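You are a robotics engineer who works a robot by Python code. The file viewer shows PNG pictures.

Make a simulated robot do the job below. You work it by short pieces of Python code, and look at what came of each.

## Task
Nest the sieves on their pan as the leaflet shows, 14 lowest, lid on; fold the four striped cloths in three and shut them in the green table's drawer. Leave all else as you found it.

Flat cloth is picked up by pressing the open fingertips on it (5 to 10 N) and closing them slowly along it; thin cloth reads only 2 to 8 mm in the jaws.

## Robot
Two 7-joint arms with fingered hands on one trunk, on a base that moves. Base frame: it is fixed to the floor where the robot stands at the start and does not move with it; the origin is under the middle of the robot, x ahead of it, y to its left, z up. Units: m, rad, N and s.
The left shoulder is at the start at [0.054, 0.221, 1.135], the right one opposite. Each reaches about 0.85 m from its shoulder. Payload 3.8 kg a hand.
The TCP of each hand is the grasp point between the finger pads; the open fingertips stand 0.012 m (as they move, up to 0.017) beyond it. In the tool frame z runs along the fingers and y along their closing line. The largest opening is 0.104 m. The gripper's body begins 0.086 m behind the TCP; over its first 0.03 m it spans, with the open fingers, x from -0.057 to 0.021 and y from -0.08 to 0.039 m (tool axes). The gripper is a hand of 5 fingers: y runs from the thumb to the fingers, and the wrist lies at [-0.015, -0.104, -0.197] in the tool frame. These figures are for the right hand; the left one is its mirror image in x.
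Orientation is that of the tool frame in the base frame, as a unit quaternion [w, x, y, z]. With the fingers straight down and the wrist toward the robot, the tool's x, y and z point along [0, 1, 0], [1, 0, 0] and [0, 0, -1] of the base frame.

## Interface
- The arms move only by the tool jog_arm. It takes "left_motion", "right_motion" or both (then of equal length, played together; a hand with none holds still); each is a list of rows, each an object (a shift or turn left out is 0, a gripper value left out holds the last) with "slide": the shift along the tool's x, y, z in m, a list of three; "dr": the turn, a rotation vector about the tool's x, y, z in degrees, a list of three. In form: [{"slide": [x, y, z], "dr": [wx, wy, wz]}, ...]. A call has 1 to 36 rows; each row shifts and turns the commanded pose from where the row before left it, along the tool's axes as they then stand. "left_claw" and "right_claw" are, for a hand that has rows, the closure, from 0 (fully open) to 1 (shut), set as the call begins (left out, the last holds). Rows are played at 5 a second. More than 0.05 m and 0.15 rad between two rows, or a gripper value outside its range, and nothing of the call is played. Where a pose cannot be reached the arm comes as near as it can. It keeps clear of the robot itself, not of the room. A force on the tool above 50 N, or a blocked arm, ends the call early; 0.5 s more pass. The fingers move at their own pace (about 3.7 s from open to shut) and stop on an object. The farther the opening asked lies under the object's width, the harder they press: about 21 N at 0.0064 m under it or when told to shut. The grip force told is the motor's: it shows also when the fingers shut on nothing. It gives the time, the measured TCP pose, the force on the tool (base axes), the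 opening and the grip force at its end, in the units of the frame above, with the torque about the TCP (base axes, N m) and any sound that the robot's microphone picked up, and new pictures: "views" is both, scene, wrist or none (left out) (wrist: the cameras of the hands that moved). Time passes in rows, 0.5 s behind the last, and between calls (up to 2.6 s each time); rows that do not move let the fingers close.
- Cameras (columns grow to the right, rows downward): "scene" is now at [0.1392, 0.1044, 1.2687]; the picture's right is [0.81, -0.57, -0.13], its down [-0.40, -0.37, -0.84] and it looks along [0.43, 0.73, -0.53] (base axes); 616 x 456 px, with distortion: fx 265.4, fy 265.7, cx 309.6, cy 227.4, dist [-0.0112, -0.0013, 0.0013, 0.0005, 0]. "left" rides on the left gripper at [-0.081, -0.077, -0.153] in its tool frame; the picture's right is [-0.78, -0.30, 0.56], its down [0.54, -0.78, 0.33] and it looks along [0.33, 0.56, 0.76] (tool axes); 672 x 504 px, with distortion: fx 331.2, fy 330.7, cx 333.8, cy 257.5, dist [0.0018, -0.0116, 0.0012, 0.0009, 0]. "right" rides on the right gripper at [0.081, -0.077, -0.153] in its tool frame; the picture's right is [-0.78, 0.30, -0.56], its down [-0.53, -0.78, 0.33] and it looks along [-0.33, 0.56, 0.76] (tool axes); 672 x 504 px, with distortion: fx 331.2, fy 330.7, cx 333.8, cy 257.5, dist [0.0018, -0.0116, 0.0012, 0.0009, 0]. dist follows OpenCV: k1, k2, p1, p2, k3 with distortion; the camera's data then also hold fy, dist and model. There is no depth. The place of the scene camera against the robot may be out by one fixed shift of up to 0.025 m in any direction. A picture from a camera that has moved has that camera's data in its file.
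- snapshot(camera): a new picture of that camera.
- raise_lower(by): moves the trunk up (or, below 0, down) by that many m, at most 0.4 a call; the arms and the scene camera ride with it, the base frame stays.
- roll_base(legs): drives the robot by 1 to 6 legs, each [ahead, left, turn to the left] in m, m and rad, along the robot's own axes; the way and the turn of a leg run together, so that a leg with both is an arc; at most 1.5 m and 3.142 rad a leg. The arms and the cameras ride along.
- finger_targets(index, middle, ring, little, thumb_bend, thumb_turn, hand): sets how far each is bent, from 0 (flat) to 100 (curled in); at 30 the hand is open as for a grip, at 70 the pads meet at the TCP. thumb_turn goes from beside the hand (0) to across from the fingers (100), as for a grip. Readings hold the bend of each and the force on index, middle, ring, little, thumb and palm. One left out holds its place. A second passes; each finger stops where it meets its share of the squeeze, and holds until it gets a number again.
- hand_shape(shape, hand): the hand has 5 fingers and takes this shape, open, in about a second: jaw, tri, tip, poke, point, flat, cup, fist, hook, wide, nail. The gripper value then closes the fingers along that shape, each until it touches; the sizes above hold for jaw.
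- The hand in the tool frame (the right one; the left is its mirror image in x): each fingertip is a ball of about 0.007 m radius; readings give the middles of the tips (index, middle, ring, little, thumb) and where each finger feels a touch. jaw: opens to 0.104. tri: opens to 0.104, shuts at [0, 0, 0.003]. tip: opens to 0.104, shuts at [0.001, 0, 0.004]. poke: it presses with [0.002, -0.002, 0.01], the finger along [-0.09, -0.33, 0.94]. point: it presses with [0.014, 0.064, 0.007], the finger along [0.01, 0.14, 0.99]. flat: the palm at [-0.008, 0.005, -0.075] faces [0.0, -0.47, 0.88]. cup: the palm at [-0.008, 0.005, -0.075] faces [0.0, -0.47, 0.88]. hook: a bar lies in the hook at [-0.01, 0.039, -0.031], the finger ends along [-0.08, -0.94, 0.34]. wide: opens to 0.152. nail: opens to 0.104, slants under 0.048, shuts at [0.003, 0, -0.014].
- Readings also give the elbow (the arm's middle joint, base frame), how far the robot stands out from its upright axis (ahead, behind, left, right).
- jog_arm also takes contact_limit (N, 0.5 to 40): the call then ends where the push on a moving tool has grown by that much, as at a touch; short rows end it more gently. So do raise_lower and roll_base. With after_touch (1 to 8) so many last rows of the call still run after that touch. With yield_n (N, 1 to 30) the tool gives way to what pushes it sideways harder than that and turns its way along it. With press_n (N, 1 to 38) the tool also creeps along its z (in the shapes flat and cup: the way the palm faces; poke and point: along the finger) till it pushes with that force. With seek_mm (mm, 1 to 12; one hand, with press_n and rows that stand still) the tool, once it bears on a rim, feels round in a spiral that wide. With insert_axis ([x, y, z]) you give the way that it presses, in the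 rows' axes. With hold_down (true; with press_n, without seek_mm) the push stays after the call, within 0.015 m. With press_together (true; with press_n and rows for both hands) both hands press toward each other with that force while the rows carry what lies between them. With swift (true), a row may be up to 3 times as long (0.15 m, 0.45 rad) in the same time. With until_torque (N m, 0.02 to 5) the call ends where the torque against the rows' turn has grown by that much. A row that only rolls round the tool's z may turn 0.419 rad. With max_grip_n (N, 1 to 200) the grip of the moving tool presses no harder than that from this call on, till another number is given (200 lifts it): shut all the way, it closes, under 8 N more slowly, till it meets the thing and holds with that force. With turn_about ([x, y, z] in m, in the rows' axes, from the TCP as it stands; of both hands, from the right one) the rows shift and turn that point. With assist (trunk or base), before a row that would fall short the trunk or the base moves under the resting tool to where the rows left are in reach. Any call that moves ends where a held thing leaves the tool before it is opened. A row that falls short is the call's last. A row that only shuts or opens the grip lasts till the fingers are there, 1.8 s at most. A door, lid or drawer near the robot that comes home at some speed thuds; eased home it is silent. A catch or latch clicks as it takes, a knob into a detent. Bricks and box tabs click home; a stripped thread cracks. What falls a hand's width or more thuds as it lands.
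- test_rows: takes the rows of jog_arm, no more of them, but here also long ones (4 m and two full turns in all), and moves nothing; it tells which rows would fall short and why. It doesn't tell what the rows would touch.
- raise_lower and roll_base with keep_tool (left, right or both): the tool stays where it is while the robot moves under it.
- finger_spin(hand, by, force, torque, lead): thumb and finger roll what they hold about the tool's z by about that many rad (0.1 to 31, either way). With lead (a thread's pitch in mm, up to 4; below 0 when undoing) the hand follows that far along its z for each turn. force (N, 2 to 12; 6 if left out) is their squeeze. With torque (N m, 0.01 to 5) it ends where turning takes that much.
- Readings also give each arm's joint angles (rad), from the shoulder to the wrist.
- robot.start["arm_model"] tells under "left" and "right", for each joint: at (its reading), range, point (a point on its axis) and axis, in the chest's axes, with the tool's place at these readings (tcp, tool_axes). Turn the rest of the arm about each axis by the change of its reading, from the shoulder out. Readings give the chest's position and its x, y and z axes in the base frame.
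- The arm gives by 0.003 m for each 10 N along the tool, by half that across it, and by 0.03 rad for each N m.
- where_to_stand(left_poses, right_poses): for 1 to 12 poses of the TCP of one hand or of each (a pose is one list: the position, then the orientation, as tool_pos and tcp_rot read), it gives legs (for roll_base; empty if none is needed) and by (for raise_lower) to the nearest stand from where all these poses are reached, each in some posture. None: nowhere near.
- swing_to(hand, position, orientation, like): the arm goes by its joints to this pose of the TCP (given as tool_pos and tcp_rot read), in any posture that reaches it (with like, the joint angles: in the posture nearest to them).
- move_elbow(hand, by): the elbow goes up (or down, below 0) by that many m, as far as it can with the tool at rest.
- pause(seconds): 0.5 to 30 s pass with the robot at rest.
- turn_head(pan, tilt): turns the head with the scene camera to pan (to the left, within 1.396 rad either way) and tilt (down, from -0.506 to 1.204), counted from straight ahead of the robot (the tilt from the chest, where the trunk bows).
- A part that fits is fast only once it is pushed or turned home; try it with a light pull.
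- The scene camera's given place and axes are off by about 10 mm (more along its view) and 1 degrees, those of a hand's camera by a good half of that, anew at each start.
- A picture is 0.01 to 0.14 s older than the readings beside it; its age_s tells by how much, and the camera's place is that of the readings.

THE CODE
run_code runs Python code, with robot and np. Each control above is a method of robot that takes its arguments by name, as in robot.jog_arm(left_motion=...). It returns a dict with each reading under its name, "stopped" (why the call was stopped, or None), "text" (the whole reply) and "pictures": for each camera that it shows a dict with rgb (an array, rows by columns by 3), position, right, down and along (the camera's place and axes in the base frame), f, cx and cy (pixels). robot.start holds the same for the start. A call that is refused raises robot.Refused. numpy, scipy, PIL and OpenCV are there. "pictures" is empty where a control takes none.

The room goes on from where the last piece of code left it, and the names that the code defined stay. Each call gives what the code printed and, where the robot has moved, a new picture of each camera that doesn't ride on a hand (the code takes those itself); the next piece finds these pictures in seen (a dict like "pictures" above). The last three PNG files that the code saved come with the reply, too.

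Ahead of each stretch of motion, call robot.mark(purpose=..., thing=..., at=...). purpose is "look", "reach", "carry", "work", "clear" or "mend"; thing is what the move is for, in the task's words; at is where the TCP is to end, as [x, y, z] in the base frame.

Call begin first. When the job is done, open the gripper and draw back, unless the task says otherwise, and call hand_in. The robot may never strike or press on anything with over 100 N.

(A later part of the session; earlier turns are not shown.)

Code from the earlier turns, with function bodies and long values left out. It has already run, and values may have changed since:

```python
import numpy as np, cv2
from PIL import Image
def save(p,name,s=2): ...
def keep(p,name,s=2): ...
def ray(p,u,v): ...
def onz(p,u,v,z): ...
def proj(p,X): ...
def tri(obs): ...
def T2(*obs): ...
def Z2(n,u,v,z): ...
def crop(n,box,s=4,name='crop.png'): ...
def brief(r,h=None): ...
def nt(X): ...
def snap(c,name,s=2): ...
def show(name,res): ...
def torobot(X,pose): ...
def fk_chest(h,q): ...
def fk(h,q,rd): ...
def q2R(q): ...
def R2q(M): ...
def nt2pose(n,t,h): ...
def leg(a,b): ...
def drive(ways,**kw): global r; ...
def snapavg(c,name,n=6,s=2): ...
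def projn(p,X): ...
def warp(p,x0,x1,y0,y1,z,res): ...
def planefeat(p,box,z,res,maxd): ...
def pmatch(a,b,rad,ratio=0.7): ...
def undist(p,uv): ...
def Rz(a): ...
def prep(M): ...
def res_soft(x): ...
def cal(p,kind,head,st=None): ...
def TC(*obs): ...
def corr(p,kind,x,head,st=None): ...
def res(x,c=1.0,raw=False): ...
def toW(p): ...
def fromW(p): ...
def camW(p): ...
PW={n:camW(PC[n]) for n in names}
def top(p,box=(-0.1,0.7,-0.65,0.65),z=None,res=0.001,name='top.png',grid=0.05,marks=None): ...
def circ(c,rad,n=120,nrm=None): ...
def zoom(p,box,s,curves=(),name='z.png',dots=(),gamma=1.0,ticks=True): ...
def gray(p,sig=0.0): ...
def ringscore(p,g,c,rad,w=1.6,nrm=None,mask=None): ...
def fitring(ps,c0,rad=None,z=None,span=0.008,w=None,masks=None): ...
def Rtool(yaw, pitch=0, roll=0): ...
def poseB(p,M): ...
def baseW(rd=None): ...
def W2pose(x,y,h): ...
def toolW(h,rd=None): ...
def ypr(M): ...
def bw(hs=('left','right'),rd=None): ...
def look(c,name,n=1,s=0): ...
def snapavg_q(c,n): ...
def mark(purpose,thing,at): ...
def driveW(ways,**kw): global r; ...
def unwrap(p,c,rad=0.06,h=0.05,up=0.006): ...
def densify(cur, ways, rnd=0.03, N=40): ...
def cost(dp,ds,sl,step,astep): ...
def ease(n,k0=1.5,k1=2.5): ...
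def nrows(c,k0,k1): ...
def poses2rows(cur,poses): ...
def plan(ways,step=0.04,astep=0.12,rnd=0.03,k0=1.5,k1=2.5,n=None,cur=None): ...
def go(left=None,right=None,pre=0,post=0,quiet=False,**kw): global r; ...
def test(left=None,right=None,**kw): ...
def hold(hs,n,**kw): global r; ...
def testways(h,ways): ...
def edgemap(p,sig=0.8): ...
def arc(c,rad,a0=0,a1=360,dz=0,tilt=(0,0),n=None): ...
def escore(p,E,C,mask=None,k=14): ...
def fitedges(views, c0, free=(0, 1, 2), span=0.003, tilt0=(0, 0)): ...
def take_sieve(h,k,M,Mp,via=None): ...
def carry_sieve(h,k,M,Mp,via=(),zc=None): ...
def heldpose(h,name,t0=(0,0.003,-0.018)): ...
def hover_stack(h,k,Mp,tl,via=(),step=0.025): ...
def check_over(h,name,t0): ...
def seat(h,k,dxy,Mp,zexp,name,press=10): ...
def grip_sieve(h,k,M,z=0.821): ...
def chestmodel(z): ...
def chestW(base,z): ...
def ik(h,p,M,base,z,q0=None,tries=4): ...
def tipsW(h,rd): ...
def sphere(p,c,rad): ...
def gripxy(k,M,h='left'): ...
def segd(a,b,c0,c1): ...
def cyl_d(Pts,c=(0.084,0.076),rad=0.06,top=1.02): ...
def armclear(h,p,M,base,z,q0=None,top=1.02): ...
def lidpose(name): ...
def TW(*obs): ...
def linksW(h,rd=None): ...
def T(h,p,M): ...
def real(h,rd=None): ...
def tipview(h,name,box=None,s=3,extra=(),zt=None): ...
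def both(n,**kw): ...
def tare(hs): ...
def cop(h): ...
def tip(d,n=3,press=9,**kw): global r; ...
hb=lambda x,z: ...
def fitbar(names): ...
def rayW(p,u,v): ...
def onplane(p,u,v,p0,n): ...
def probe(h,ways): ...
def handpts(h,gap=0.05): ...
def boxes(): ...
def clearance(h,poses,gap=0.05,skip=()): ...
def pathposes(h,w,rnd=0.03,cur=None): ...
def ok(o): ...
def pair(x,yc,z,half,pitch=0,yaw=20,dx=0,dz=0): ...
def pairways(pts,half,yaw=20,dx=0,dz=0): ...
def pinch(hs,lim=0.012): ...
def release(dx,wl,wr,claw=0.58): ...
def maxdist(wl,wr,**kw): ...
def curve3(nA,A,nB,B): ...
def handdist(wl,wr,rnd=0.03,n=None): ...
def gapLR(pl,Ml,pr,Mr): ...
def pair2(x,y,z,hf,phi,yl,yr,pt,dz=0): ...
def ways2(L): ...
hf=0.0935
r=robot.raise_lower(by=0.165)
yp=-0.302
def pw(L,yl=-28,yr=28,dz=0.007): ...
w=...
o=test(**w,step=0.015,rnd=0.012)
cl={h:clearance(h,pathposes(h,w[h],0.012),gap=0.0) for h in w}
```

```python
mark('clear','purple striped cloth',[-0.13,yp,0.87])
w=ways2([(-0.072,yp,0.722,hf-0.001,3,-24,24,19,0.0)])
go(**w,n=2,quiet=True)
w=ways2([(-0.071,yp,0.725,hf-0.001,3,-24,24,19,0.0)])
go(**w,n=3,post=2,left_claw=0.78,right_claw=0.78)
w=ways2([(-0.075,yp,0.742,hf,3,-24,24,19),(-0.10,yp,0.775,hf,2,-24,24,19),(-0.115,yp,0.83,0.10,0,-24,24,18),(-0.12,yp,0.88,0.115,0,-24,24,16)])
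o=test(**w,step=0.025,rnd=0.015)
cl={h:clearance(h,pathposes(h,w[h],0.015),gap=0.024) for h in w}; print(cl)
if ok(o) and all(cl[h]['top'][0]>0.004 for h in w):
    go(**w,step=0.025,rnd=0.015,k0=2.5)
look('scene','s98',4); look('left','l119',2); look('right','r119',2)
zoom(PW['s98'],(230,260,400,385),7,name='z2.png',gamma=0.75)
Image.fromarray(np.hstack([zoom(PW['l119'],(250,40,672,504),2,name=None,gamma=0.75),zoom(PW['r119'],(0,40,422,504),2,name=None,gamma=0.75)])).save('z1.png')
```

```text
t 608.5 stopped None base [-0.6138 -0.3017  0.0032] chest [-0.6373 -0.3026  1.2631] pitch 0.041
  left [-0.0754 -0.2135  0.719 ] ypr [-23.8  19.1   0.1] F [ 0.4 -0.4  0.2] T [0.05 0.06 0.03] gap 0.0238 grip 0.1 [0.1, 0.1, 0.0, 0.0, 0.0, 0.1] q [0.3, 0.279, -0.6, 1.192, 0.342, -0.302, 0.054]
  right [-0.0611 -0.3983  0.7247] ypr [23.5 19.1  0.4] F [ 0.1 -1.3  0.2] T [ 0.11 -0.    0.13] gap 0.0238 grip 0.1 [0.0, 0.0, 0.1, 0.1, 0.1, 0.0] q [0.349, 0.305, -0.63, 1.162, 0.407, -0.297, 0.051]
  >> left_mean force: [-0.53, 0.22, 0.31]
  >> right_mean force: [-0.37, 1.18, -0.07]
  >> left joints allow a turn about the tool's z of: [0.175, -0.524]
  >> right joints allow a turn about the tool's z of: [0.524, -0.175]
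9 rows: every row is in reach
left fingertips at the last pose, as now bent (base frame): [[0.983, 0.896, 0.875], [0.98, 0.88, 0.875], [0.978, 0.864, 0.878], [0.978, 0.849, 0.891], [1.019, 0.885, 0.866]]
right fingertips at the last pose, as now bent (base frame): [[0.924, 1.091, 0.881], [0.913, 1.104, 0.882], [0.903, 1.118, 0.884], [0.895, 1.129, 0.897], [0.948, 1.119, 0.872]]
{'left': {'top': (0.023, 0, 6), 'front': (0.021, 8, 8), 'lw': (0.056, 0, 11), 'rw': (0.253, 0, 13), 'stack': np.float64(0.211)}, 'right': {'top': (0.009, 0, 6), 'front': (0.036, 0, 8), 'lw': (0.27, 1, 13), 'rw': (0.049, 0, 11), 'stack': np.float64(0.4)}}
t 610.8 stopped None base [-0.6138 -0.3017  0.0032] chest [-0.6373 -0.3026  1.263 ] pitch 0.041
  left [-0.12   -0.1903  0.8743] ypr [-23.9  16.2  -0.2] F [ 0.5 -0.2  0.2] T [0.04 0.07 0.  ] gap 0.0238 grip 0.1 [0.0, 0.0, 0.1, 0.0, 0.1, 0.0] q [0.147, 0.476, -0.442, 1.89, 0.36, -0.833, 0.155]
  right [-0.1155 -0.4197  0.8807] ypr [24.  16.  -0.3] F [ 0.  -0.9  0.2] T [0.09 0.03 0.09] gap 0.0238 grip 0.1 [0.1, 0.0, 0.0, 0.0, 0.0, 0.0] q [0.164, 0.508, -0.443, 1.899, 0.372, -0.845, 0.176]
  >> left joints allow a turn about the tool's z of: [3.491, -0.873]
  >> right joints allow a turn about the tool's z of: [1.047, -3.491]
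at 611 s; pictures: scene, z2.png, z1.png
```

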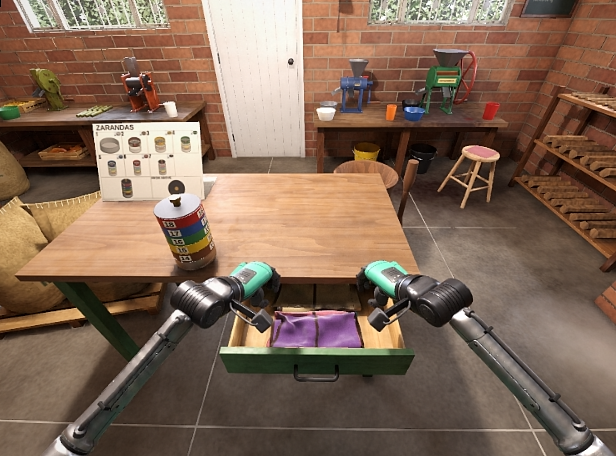

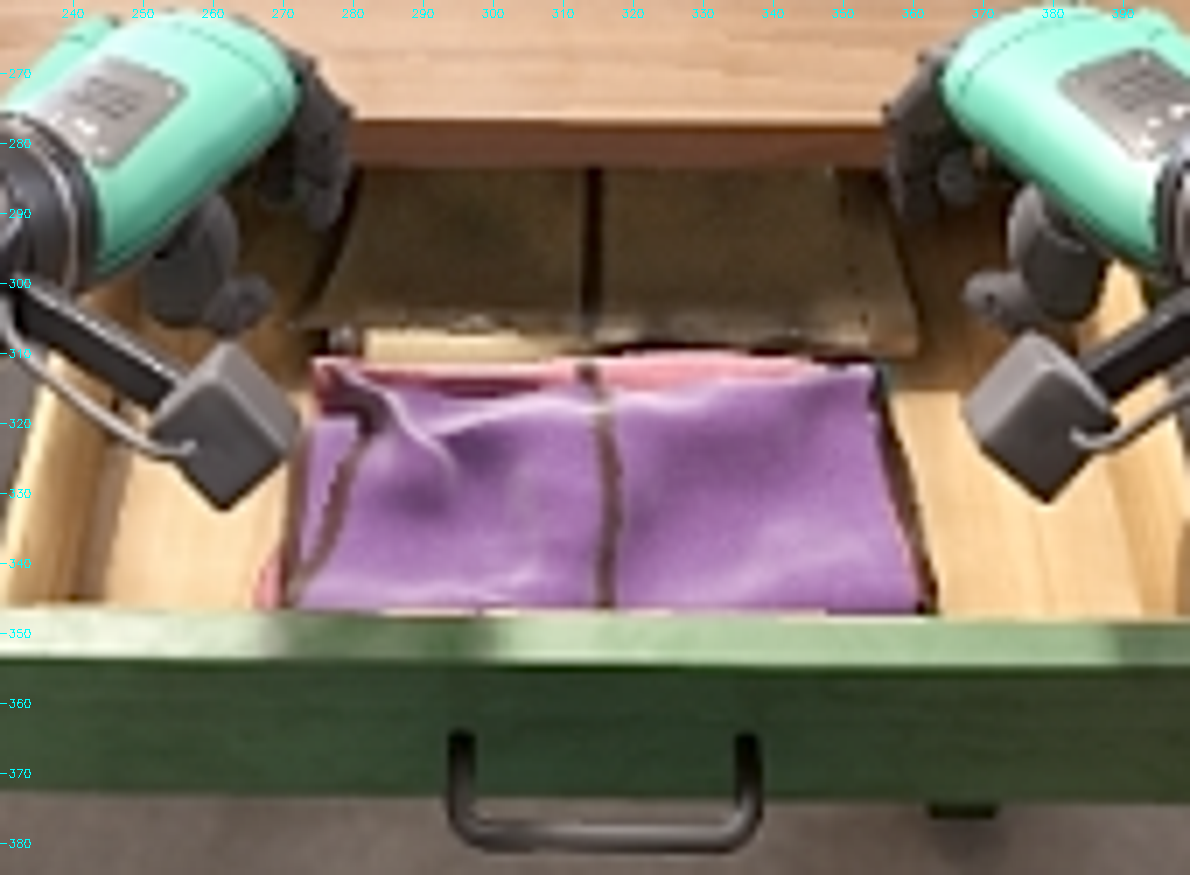

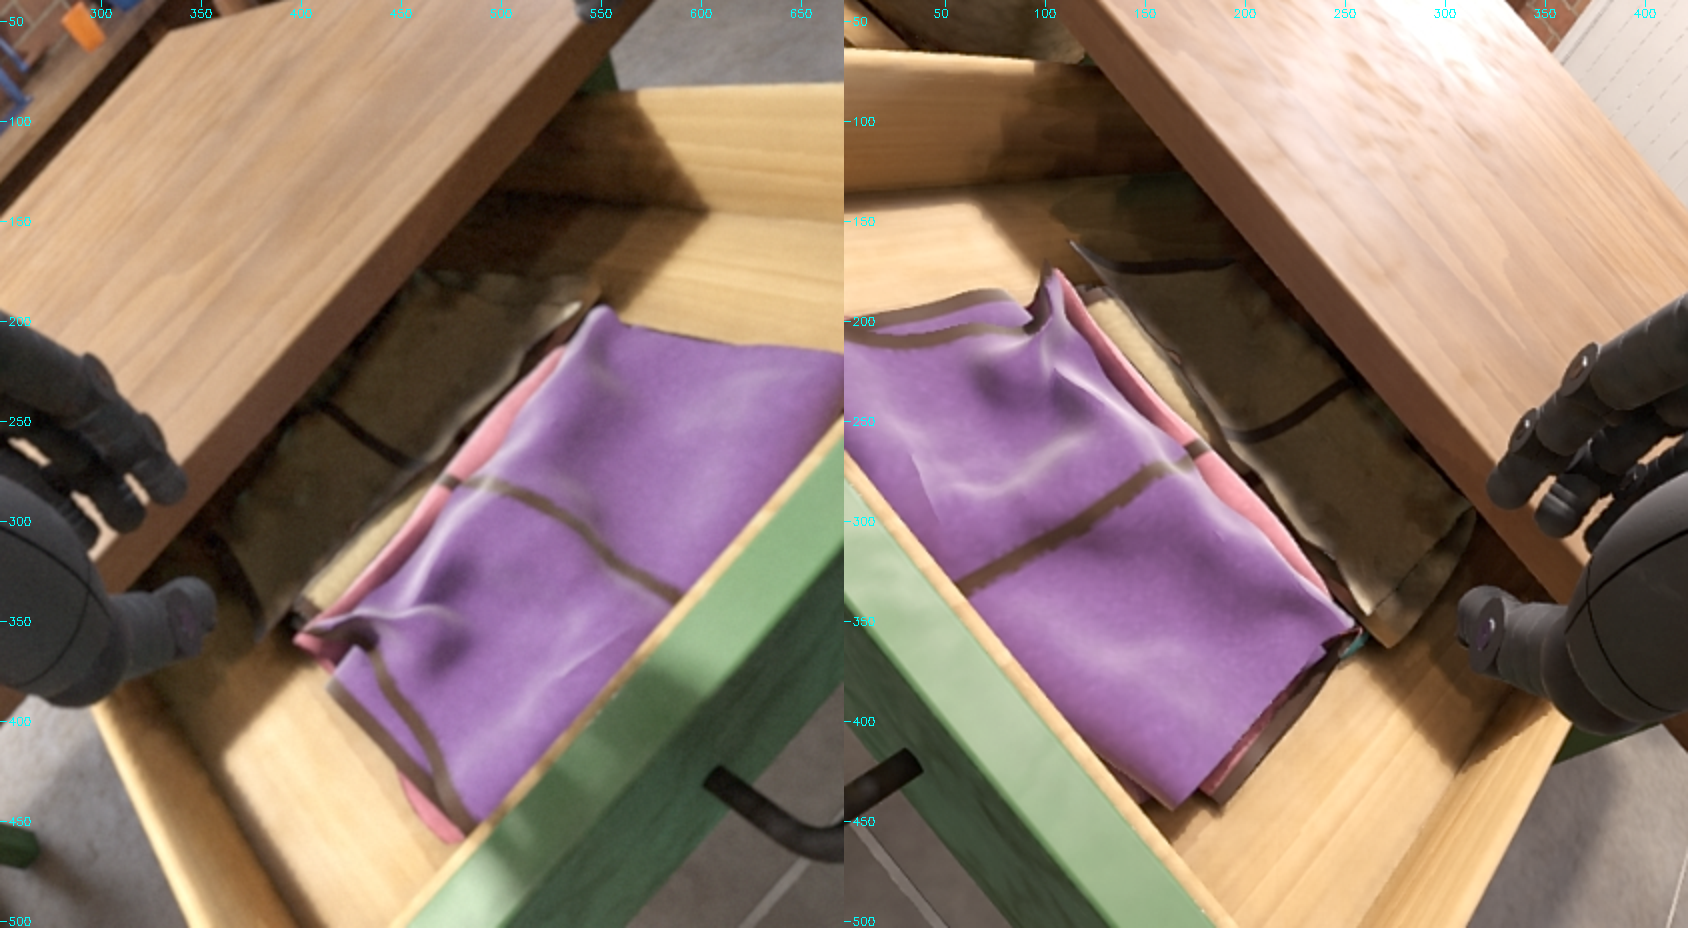

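```python
print('B tip',TW(('l119',400,354),('r119',102,172),('s98',277,312)))
print('B ridge',TW(('l119',440,344),('r119',101,205),('s98',287,319)))
print('D tip',TW(('l119',551,193),('r119',256,355),('s98',353.5,312)))
print('stripe end',TW(('l119',481,280),('r119',172,269),('s98',315.5,315.5)))
print('near right fold',onz(PW['r119'],164,444,0.705),onz(PW['r119'],164,444,0.695),'pink near right',onz(PW['r119'],187,442,0.685))
print('far left fold',TW(('l119',413,383),('r119',80,185)))
for X,e in curve3('l119',[(481,280),(505,285),(535,298),(560,322),(585,338)],'r119',[(172,269),(150,281),(120,302),(90,320),(60,334)]): print(X,e)
print('cream corner',TW(('l119',379,360),('r119',113,160)))
a=top(PW['r119'],(-0.2,0.0,-0.46,-0.14),z=0.705,res=0.0004,name=None,grid=0.02)
b=top(PW['l119'],(-0.2,0.0,-0.46,-0.14),z=0.705,res=0.0004,name=None,grid=0.02)
Image.fromarray(np.vstack([a,b])).save('z1.png')
```

```text
B tip (array([-0.059 , -0.1833,  0.7191]), [0.0031, 0.0007, 0.0024])
B ridge (array([-0.08  , -0.2155,  0.7147]), [0.0013, 0.0003, 0.0013])
D tip (array([-0.0502, -0.413 ,  0.7024]), [0.0014, 0.0033, 0.0043])
stripe end (array([-0.0571, -0.2957,  0.6989]), [0.0017, 0.0002, 0.0018])
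near right fold [-0.1598 -0.4157  0.705 ] [-0.1567 -0.4165  0.695 ] pink near right [-0.1405 -0.4292  0.685 ]
far left fold (array([-0.0637, -0.167 ,  0.6819]), [0.0001, 0.0001])
[-0.0561 -0.2954  0.699 ] [0.0008, 0.0008]
[-0.0849 -0.2997  0.7086] [0.0, 0.0]
[-0.1128 -0.3029  0.7052] [0.0, 0.0]
[-0.1332 -0.2998  0.6862] [0.0, 0.0]
[-0.1546 -0.2986  0.684 ] [0.0, 0.0]
cream corner (array([-0.0287, -0.1591,  0.7032]), [0.0003, 0.0003])
at 611 s; pictures: z1.png
```

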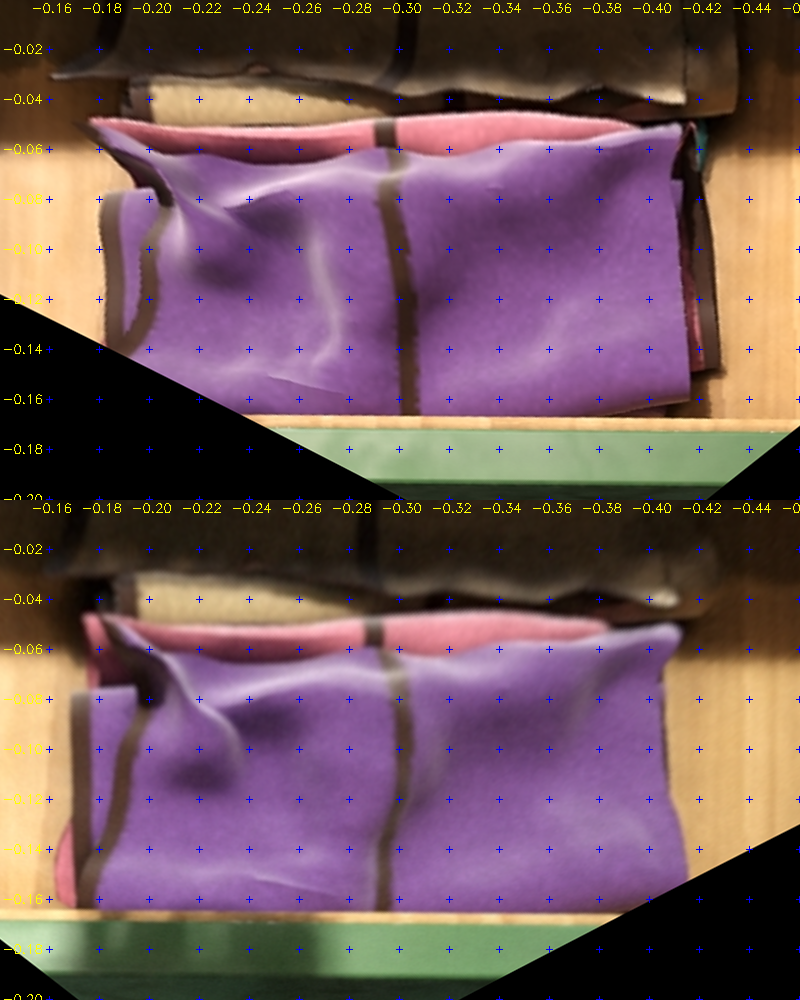

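```python
Mp=Rtool(28,72)
wr=[T('right',[-0.19,-0.415,0.895],Rtool(26,45)),T('right',[-0.25,-0.41,0.882],Mp)]
wl=[T('left',[-0.19,-0.14,0.94],Rtool(-22,40)),T('left',[-0.27,-0.08,1.0],Rtool(-18,64))]
o=test(left=wl,right=wr)
print(clearance('right',pathposes('right',wr,0.03),gap=0.02)); print(clearance('left',pathposes('left',wl,0.03),gap=0.1))
print(ik('left',[-0.27,-0.08,0.815],Rtool(-18,64),baseW(),1.078,r['left_joint angles']))
print(clearance('left',[T('left',[-0.27,-0.08,0.815],Rtool(-18,64))],gap=0.104))
for x in (-0.25,-0.1,0.03): print(ik('right',[x,-0.41,0.695],Mp,baseW(),1.078,r['right_joint angles']))
print(clearance('right',[T('right',[-0.25,-0.41,z],Mp) for z in np.linspace(0.88,0.695,20)],gap=0.0))
print(clearance('right',[T('right',[0.028,-0.41,0.695],Mp)],gap=0.0)['top'])
```

```text
10 rows: every row is in reach
left fingertips at the last pose, as now bent (base frame): [[1.157, 0.832, 1.013], [1.156, 0.815, 1.013], [1.158, 0.798, 1.015], [1.169, 0.783, 1.022], [1.175, 0.825, 0.979]]
right fingertips at the last pose, as now bent (base frame): [[1.059, 1.126, 0.9], [1.048, 1.139, 0.901], [1.038, 1.153, 0.902], [1.036, 1.171, 0.908], [1.064, 1.139, 0.865]]
{'top': (0.115, 0, 1), 'front': (0.1, 56, 3), 'lw': (0.331, 2, 0), 'rw': (0.13, 0, 3), 'stack': np.float64(0.435)}
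{'top': (0.099, 0, 1), 'front': (0.083, 0, 3), 'lw': (0.115, 2, 3), 'rw': (0.306, 0, 0), 'stack': np.float64(0.211)}
(0.0, array([-1.  ,  0.58,  0.2 ,  2.4 ,  0.41,  0.6 , -0.  ]), array([-0.758,  0.083,  0.962]))
{'top': (0.234, 0, 1), 'front': (0.072, 0, 3), 'lw': (0.072, 0, 3), 'rw': (0.413, 0, 0), 'stack': np.float64(0.28)}
(0.0, array([-0.42,  0.51, -0.36,  1.84,  0.21,  0.86, -0.04]), array([-0.673, -0.656,  0.846]))
(0.0, array([ 0.04,  0.44, -0.42,  1.56,  0.21,  0.7 ,  0.12]), array([-0.563, -0.636,  0.799]))
(0.0, array([ 0.49,  0.34, -0.55,  1.09,  0.2 ,  0.74,  0.24]), array([-0.441, -0.605,  0.804]))
{'top': (0.223, 9, 1), 'front': (0.015, 19, 1), 'lw': (0.309, 19, 0), 'rw': (0.042, 18, 6), 'stack': np.float64(0.515)}
(0.011, 0, 10)
at 611 s; pictures: scene
```

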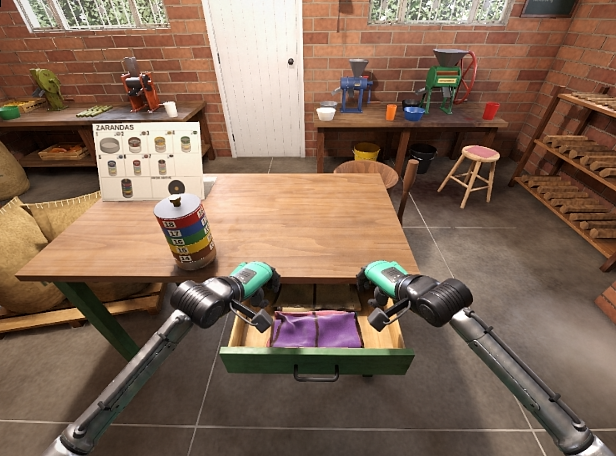

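```python
for p_,pt in [([-0.17,-0.11,0.895],50),([-0.15,-0.12,0.895],45),([-0.2,-0.1,0.87],55),([-0.14,-0.13,0.89],35)]:
    print(p_,pt,ik('left',p_,Rtool(-20,pt),baseW(),1.078,[0.2,0.5,-0.3,2.2,0.3,-0.6,0.1]),clearance('left',[T('left',p_,Rtool(-20,pt))],gap=0.104))
```

```text
[-0.17, -0.11, 0.895] 50 (2.97, array([-0.16, -0.22,  0.39,  2.48,  1.18, -0.97, -0.98]), array([-0.622, -0.134,  0.793])) {'top': (0.174, 0, 1), 'front': (0.07, 0, 3), 'lw': (0.076, 0, 3), 'rw': (0.403, 0, 0), 'stack': np.float64(0.197)}
[-0.15, -0.12, 0.895] 45 (2.58, array([-0.06, -0.11,  0.29,  2.48,  0.91, -1.  , -0.71]), array([-0.595, -0.105,  0.782])) {'top': (0.157, 0, 1), 'front': (0.073, 0, 3), 'lw': (0.081, 0, 3), 'rw': (0.391, 0, 0), 'stack': np.float64(0.186)}
[-0.2, -0.1, 0.87] 55 (2.06, array([-0.86,  1.03,  0.32,  2.48,  1.36,  0.43, -0.6 ]), array([-0.653,  0.174,  0.979])) {'top': (0.185, 0, 1), 'front': (0.046, 0, 3), 'lw': (0.051, 0, 3), 'rw': (0.405, 0, 0), 'stack': np.float64(0.219)}
[-0.14, -0.13, 0.89] 35 (2.19, array([ 0.2 , -0.37,  0.28,  2.48,  0.52, -1.42, -0.7 ]), array([-0.52 , -0.179,  0.793])) {'top': (0.136, 0, 1), 'front': (0.075, 0, 3), 'lw': (0.085, 0, 3), 'rw': (0.374, 0, 0), 'stack': np.float64(0.182)}
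at 611 s; pictures: none, as the robot has not moved
```

```python
e=ik('left',real('left'),toolW('left')[1],baseW(),1.085,r['left_joint angles']); print(e)
o=test(right=wr)
if ok(o) and e[0]<0.1:
    mark('reach',"green table's drawer",[-0.25,-0.41,0.697])
    go(right=wr,right_claw=1)
    r=robot.raise_lower(by=-0.183,keep_tool='left'); bw(['left','right'])
    print(real('left'),real('right'),r['right_fingertips'])
    look('scene','s99',3,2); look('right','r120',2,1)
```

```text
(0.0, array([ 0.48,  0.53, -0.29,  2.37,  0.51, -1.42,  0.29]), array([-0.45 ,  0.061,  0.836]))
10 rows: every row is in reach
right fingertips at the last pose, as now bent (base frame): [[1.059, 1.126, 0.9], [1.048, 1.139, 0.901], [1.038, 1.153, 0.902], [1.036, 1.171, 0.908], [1.064, 1.139, 0.865]]
t 613.2 stopped None base [-0.6138 -0.3017  0.0032] chest [-0.6374 -0.3026  1.2631] pitch 0.041
  right [-0.2459 -0.4146  0.8842] ypr [27.1 71.9  0.8] F [ 0.1 -4.4  0.7] T [-0.17  0.07  0.57] gap 0.0 grip 2.9 [0.0, 0.1, 0.0, 0.0, 0.1, 0.0] q [-0.449, 0.433, -0.326, 1.74, 0.119, 0.768, 0.105]
  >> right joints allow a turn about the tool's z of: [1.047, -1.92]
t 616.6 stopped None base [-0.6138 -0.3017  0.0032] chest [-0.5797 -0.3024  1.0734] pitch 0.243
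  left [-0.1202 -0.1902  0.8752] ypr [-24.2  16.    0.2] F [ 0.5 -0.5  0.2] T [0.06 0.08 0.03] gap 0.0238 grip 0.0 [0.0, 0.1, 0.1, 0.0, 0.0, 0.0] q [0.525, 0.504, -0.293, 2.374, 0.506, -1.457, 0.278]
  right [-0.2456 -0.4147  0.7019] ypr [27.6 71.8  0.4] F [-0.1 -4.5  0.6] T [-0.17  0.07  0.58] gap 0.0 grip 2.5 [0.0, 0.1, 0.0, 0.0, 0.0, 0.0] q [-0.449, 0.45, -0.279, 1.883, 0.096, 0.805, 0.068]
[-0.1205 -0.1868  0.881 ] [-0.2498 -0.4107  0.6994] [[0.0057, 0.0038, 0.0034], [-0.0105, 0.0046, 0.0037], [-0.0276, 0.0037, 0.0004], [-0.0421, 0.0055, -0.0123], [-0.0012, -0.0048, 0.0027]]
at 617 s; pictures: scene, s99.png, r120.png
```

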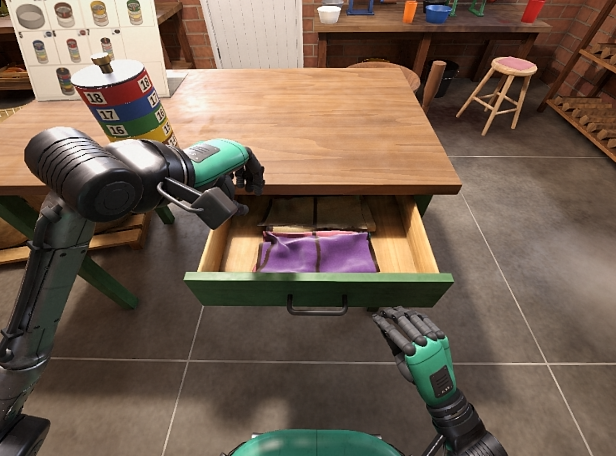

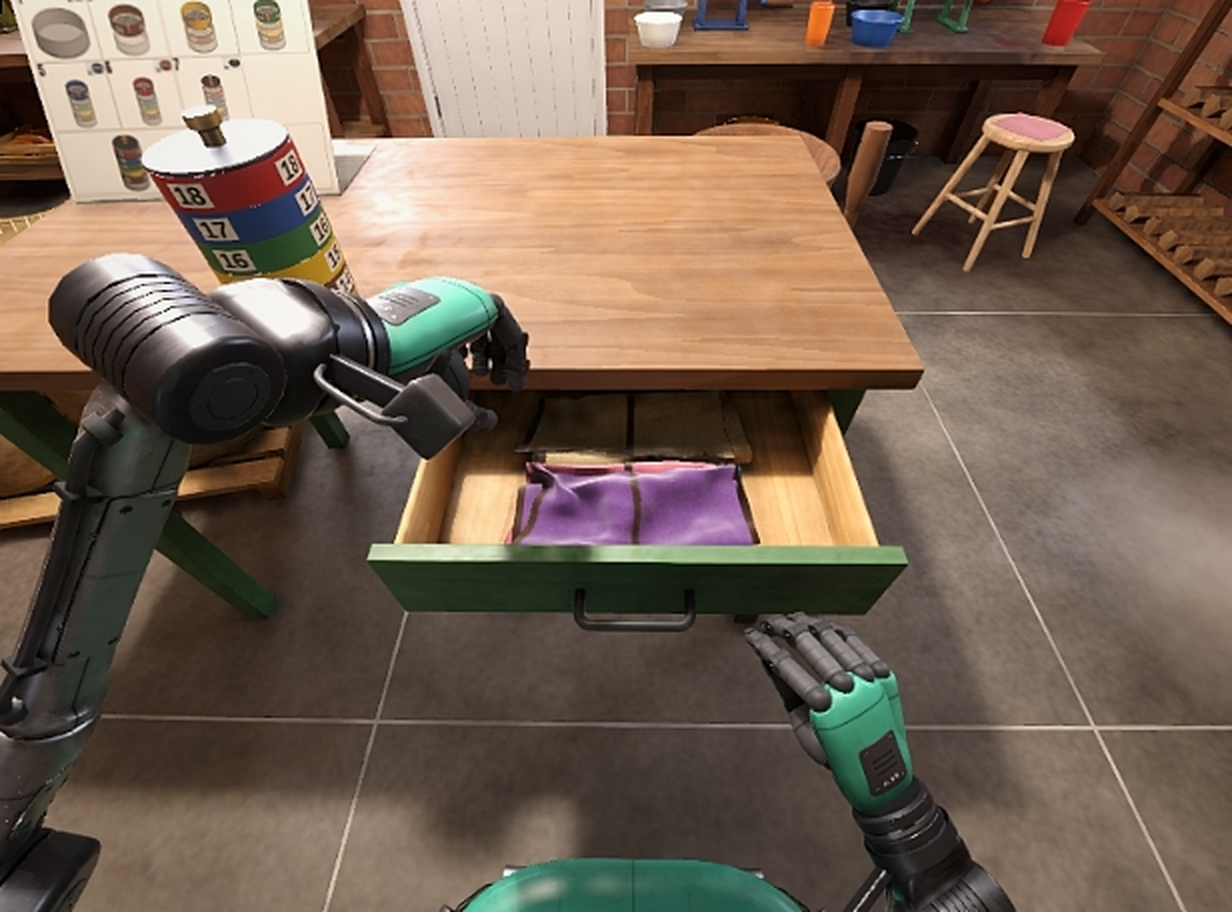

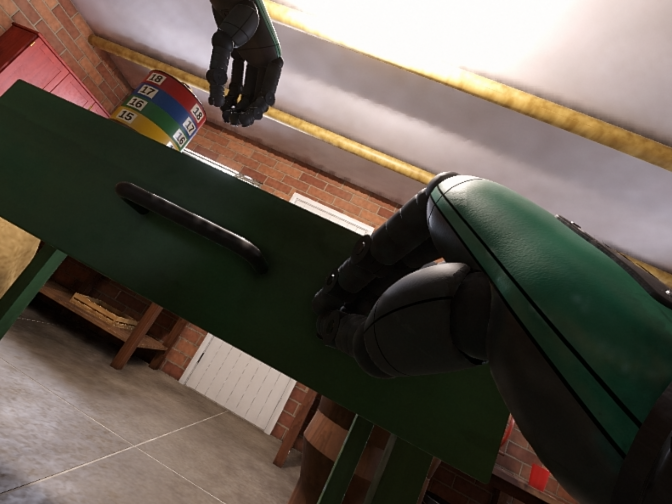

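```python
w=[T('right',[-0.228,-0.41,0.695],Mp),T('right',[-0.022,-0.41,0.695],Mp)]
o=test(right=w,step=0.015,k0=5,k1=4,rnd=0.005)
if ok(o):
    mark('work',"green table's drawer",[0.02,-0.41,0.695])
    go(right=w,step=0.015,k0=5,k1=4,rnd=0.005)
    print(real('right'), r['text'][-400:])
    look('scene','s100',3,2); look('right','r121',2,1)
```

```text
20 rows: every row is in reach
right fingertips at the last pose, as now bent (base frame): [[0.843, 1.068, 0.7], [0.831, 1.08, 0.701], [0.822, 1.095, 0.701], [0.82, 1.113, 0.707], [0.841, 1.075, 0.692]]
t 620.9 stopped None base [-0.6138 -0.3017  0.0032] chest [-0.5812 -0.3022  1.0732] pitch 0.241
  right [-0.0235 -0.4133  0.7003] ypr [27.6 72.6 -0.1] F [-14.2  -3.    4.3] T [-0.25 -0.04  0.19] gap 0.0 grip 2.9 [0.0, 1.6, 11.3, 1.7, 0.0, 0.0] q [0.278, 0.344, -0.403, 1.347, 0.089, 0.672, 0.262]
  >> right_touch: [-, [-0.0128, 0.0008, 0.0088], [-0.0309, 0.0019, 0.0026], [-0.0446, 0.0032, -0.0059], -]
  >> right joints allow a turn about the tool's z of: [0.873, -3.665]
[-0.0277 -0.4093  0.6977] 
right_elbow: [1.258, 1.3951, 0.7859]
right joints allow a turn about the tool's z of: [0.873, -3.665]
trunk travel left (down, up): [-0.151, 0.306]
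robot x, y, heading: [1.447, 1.1264, -2.869]
stands out: [0.61, 0.38, 0.43, 0.38]
chest position: [1.4155, 1.1182, 1.0732]
chest axes: [[-0.9349, -0.2624, -0.2389], [0.2702, -0.9628, -0.0002], [-0.2299, -0.0647, 0.9711]]
head pan, tilt: [0.002, 0.649]
at 621 s; pictures: scene, s100.png, r121.png
```

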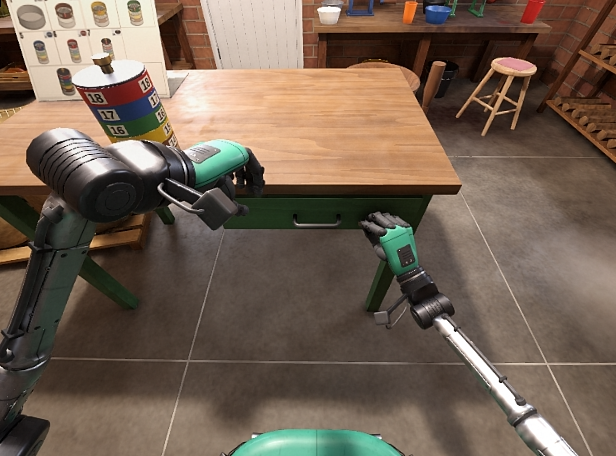

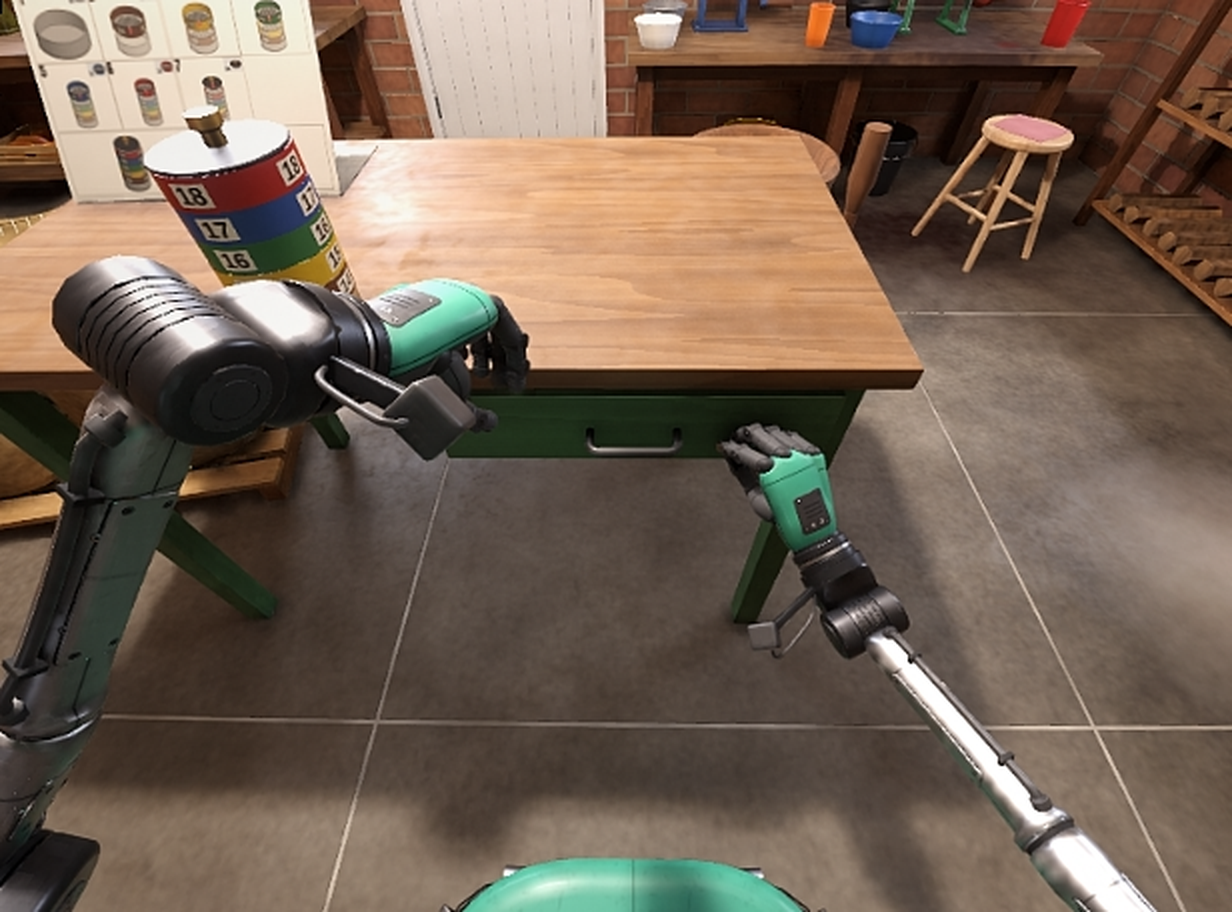

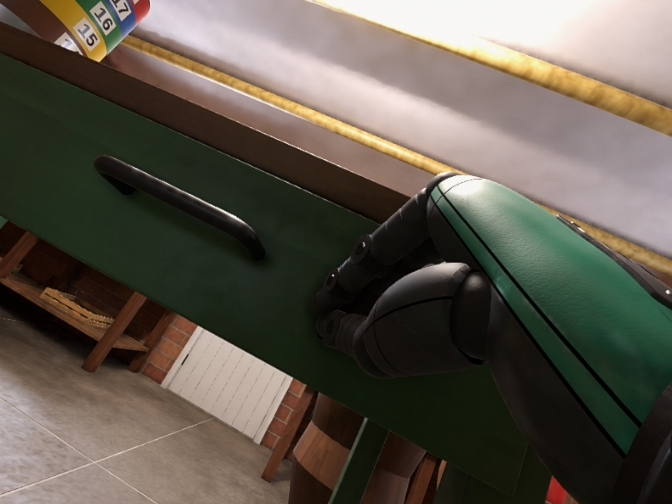

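```python
w=[T('right',[0.036,-0.41,0.692],Mp)]
o=test(right=w,n=14,k0=1,k1=1)
if ok(o):
    go(right=w,n=14,k0=1,k1=1,contact_limit=12)
    print(real('right')); print([l for l in r['text'].split('\n') if 'sound' in l or 'stop' in l])
    look('scene','s101',4); look('right','r122',3)
    zoom(PW['s101'],(200,175,470,260),4,name='z1.png',gamma=0.55)
    zoom(PW['r122'],(0,0,672,504),2,name='z2.png',gamma=0.55)
```

```text
14 rows: every row is in reach
right fingertips at the last pose, as now bent (base frame): [[0.781, 1.05, 0.694], [0.77, 1.063, 0.694], [0.765, 1.08, 0.691], [0.76, 1.095, 0.7], [0.779, 1.058, 0.686]]
t 623.8 stopped stopped in row 12 (right hand): the force on the tool changed by as much as was asked; the commanded pose now lies on the row's line, as far along as the tool got base [-0.6135 -0.3017  0.0032] chest [-0.5804 -0.3021  1.0733] pitch 0.242
  right [ 0.0181 -0.413   0.696 ] ypr [29.  72.1 -1.3] F [-9.5 -5.2  1.8] T [-0.18 -0.02  0.27] gap 0.0 grip 3.0 [0.1, 0.0, 7.1, 2.3, 0.0, 0.0] q [0.431, 0.312, -0.443, 1.166, 0.073, 0.703, 0.304]
  >> right_touch: [-, -, [-0.0307, 0.0036, 0.002], [-0.0451, 0.0028, -0.0065], -]
  >> right joints allow a turn about the tool's z of: [1.047, -3.84]
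  >> heard: thud
  >> stopped in row 12 (right hand): the force on the tool changed by as much as was asked; the commanded pose now lies on the row's line, as far along as the tool got
[ 0.0139 -0.409   0.6934]
["stopped in row 12 (right hand): the force on the tool changed by as much as was asked; the commanded pose now lies on the row's line, as far along as the tool got"]
at 624 s; pictures: scene, z1.png, z2.png
```

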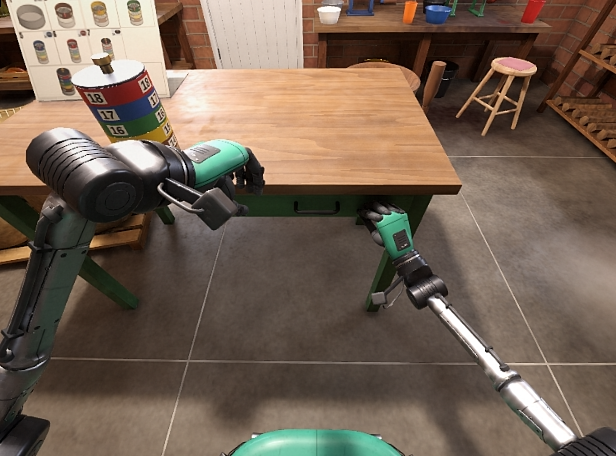

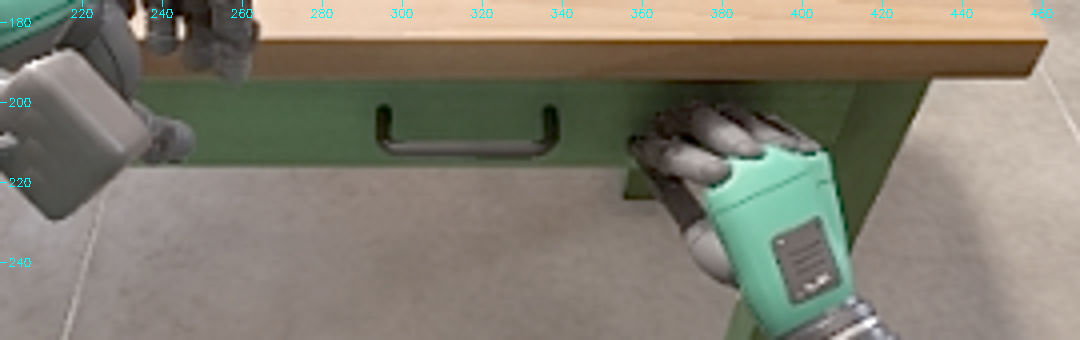

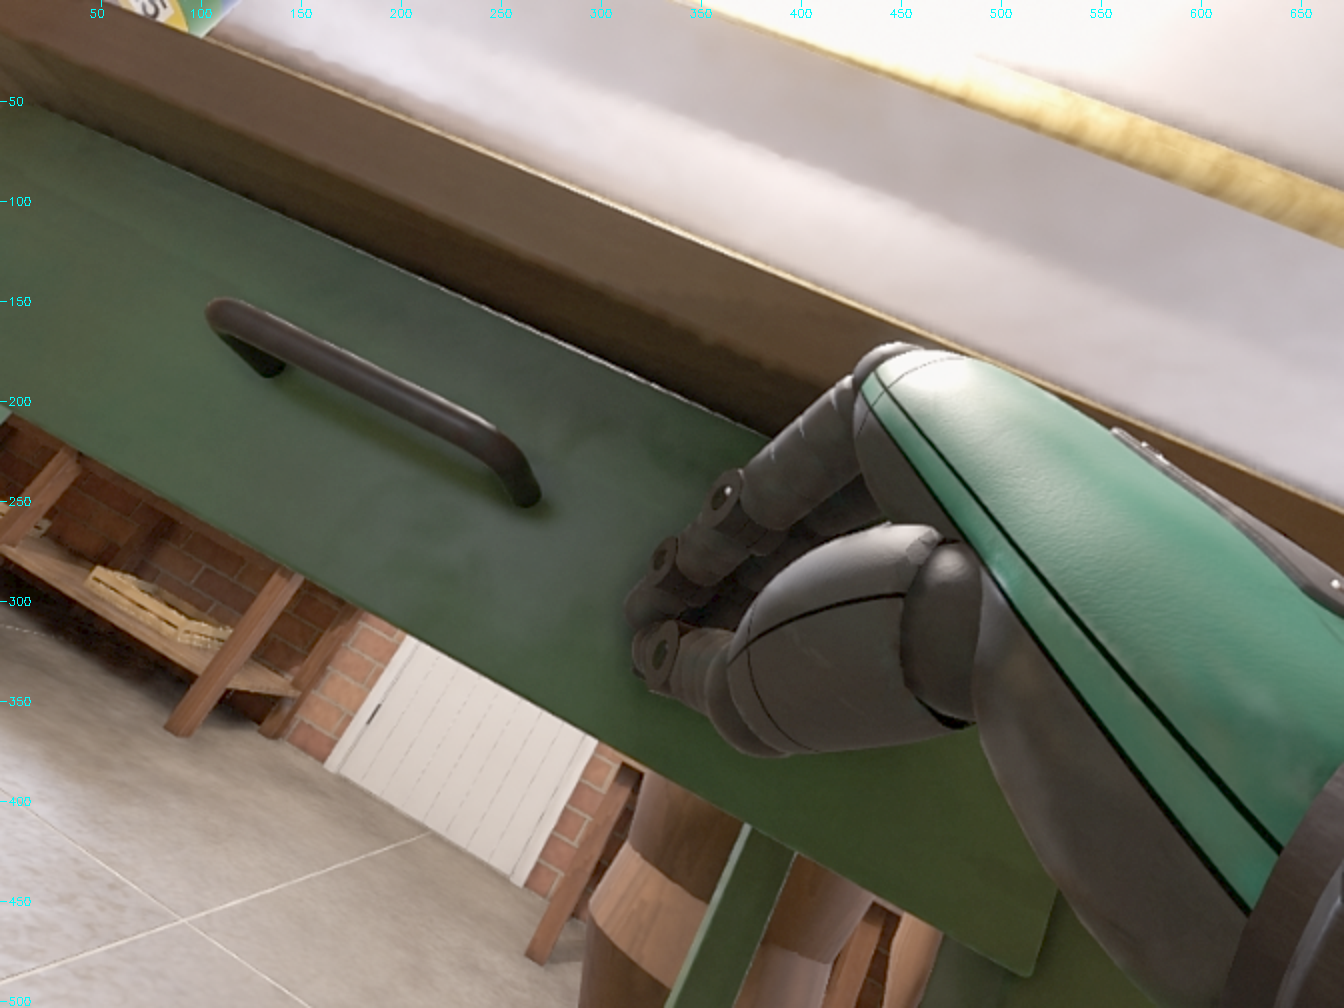

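```python
a=TW(('s99',290,296),('r120',140,209)); a2=TW(('s99',345,296.5),('r120',262,267))
b=TW(('s101',295.3,201.5),('r122',135,185)); b2=TW(('s101',337,201.7),('r122',263,249))
print(a,a2,b,b2,'travel',b[0]-a[0],b2[0]-a2[0])
for n,(u,v) in (('s99',(316,306.5)),('s101',(316,216.2))): print(n,onz(PW[n],u,v,0.654))
print([k for k in PW if k.startswith('s')][:40])
a=zoom(PW['s99'],(270,280,370,325),8,name=None,gamma=0.6); b=zoom(PW['s101'],(270,180,370,225),8,name=None,gamma=0.6)
Image.fromarray(np.vstack([a,b])).save('z1.png')
```

```text
(array([-0.206 , -0.2467,  0.7082]), [0.001, 0.001]) (array([-0.208 , -0.3495,  0.7109]), [0.0006, 0.0006]) (array([ 0.04  , -0.245 ,  0.7121]), [0.0004, 0.0004]) (array([ 0.0388, -0.3476,  0.7127]), [0.0005, 0.0005]) travel [0.246  0.0018 0.0039] [0.2468 0.0019 0.0019]
s99 [-0.2041 -0.2954  0.654 ]
s101 [ 0.0432 -0.2962  0.654 ]
['s0', 's1', 's2', 's3', 's4', 's5', 's6', 's7', 's8', 's9', 's10', 's11', 's12', 's13', 's14', 's15', 's16', 's17', 's18', 's19', 's20', 's21', 's22', 's23', 's24', 's25', 's26', 's27', 's28', 's29', 's30', 's31', 's32', 's33', 's34', 's35', 's36', 's37', 's38', 's39']
at 624 s; pictures: z1.png
```

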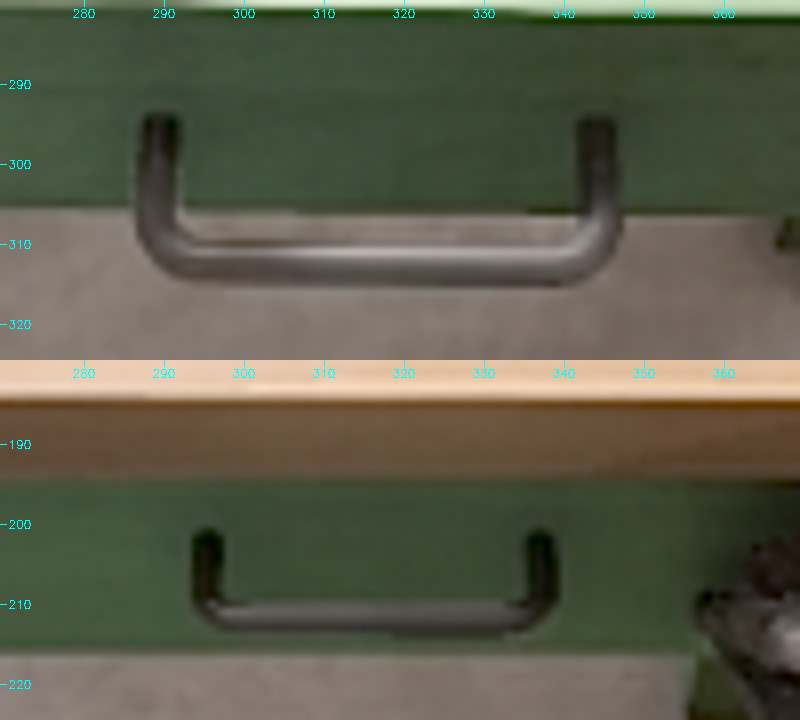

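```python
wr=[T('right',[-0.04,-0.412,0.694],Mp),T('right',[-0.16,-0.43,0.715],Rtool(24,70))]
wl=[T('left',[-0.12,-0.187,0.915],Rtool(-24,14))]
o=test(left=wl,right=wr,step=0.025)
if ok(o):
    mark('clear',"green table's drawer",[-0.16,-0.43,0.715])
    go(left=wl,right=wr,step=0.025,left_claw=0,right_claw=0,post=8)
else:
    print('not ok')
look('scene','s102',4,2); look('right','r123',3); look('left','l123',3)
Image.fromarray(np.hstack([zoom(PW['l123'],(0,0,672,504),1,name=None,gamma=0.8,ticks=False),zoom(PW['r123'],(0,0,672,504),1,name=None,gamma=0.6,ticks=False)])).save('z1.png')
print(r['left_finger_gap'],r['right_finger_gap'])
```

```text
9 rows: every row is in reach
left fingertips at the last pose, as now bent (base frame): [[0.981, 0.897, 0.909], [0.979, 0.88, 0.909], [0.977, 0.864, 0.912], [0.976, 0.849, 0.925], [1.017, 0.885, 0.901]]
right fingertips at the last pose, as now bent (base frame): [[0.966, 1.126, 0.719], [0.955, 1.138, 0.72], [0.952, 1.156, 0.716], [0.948, 1.172, 0.726], [0.965, 1.134, 0.71]]
t 627.2 stopped None base [-0.6138 -0.3017  0.0032] chest [-0.5793 -0.3024  1.0733] pitch 0.243
  left [-0.1194 -0.1906  0.9086] ypr [-24.1  14.   -0.2] F [ 0.5 -0.4  0.3] T [0.05 0.08 0.01] gap 0.0966 grip 0.0 [0.1, 0.0, 0.0, 0.0, 0.1, 0.1] q [0.668, 0.476, -0.293, 2.351, 0.576, -1.606, 0.304]
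  right [-0.1525 -0.4361  0.7167] ypr [24.3 69.7  0.6] F [ 0.1 -4.2  0.6] T [-0.13  0.07  0.55] gap 0.0966 grip 0.1 [0.0, 0.0, 0.1, 0.1, 0.0, 0.1] q [-0.23, 0.433, -0.243, 1.841, 0.126, 0.599, 0.143]
  >> left_mean force: [-0.6, 0.24, 0.24]
  >> right_mean force: [-1.1, 4.05, 0.61]
  >> left joints allow a turn about the tool's z of: [3.84, -0.698]
  >> right joints allow a turn about the tool's z of: [0.873, -3.316]
0.0966 0.0966
at 628 s; pictures: scene, s102.png, z1.png
```

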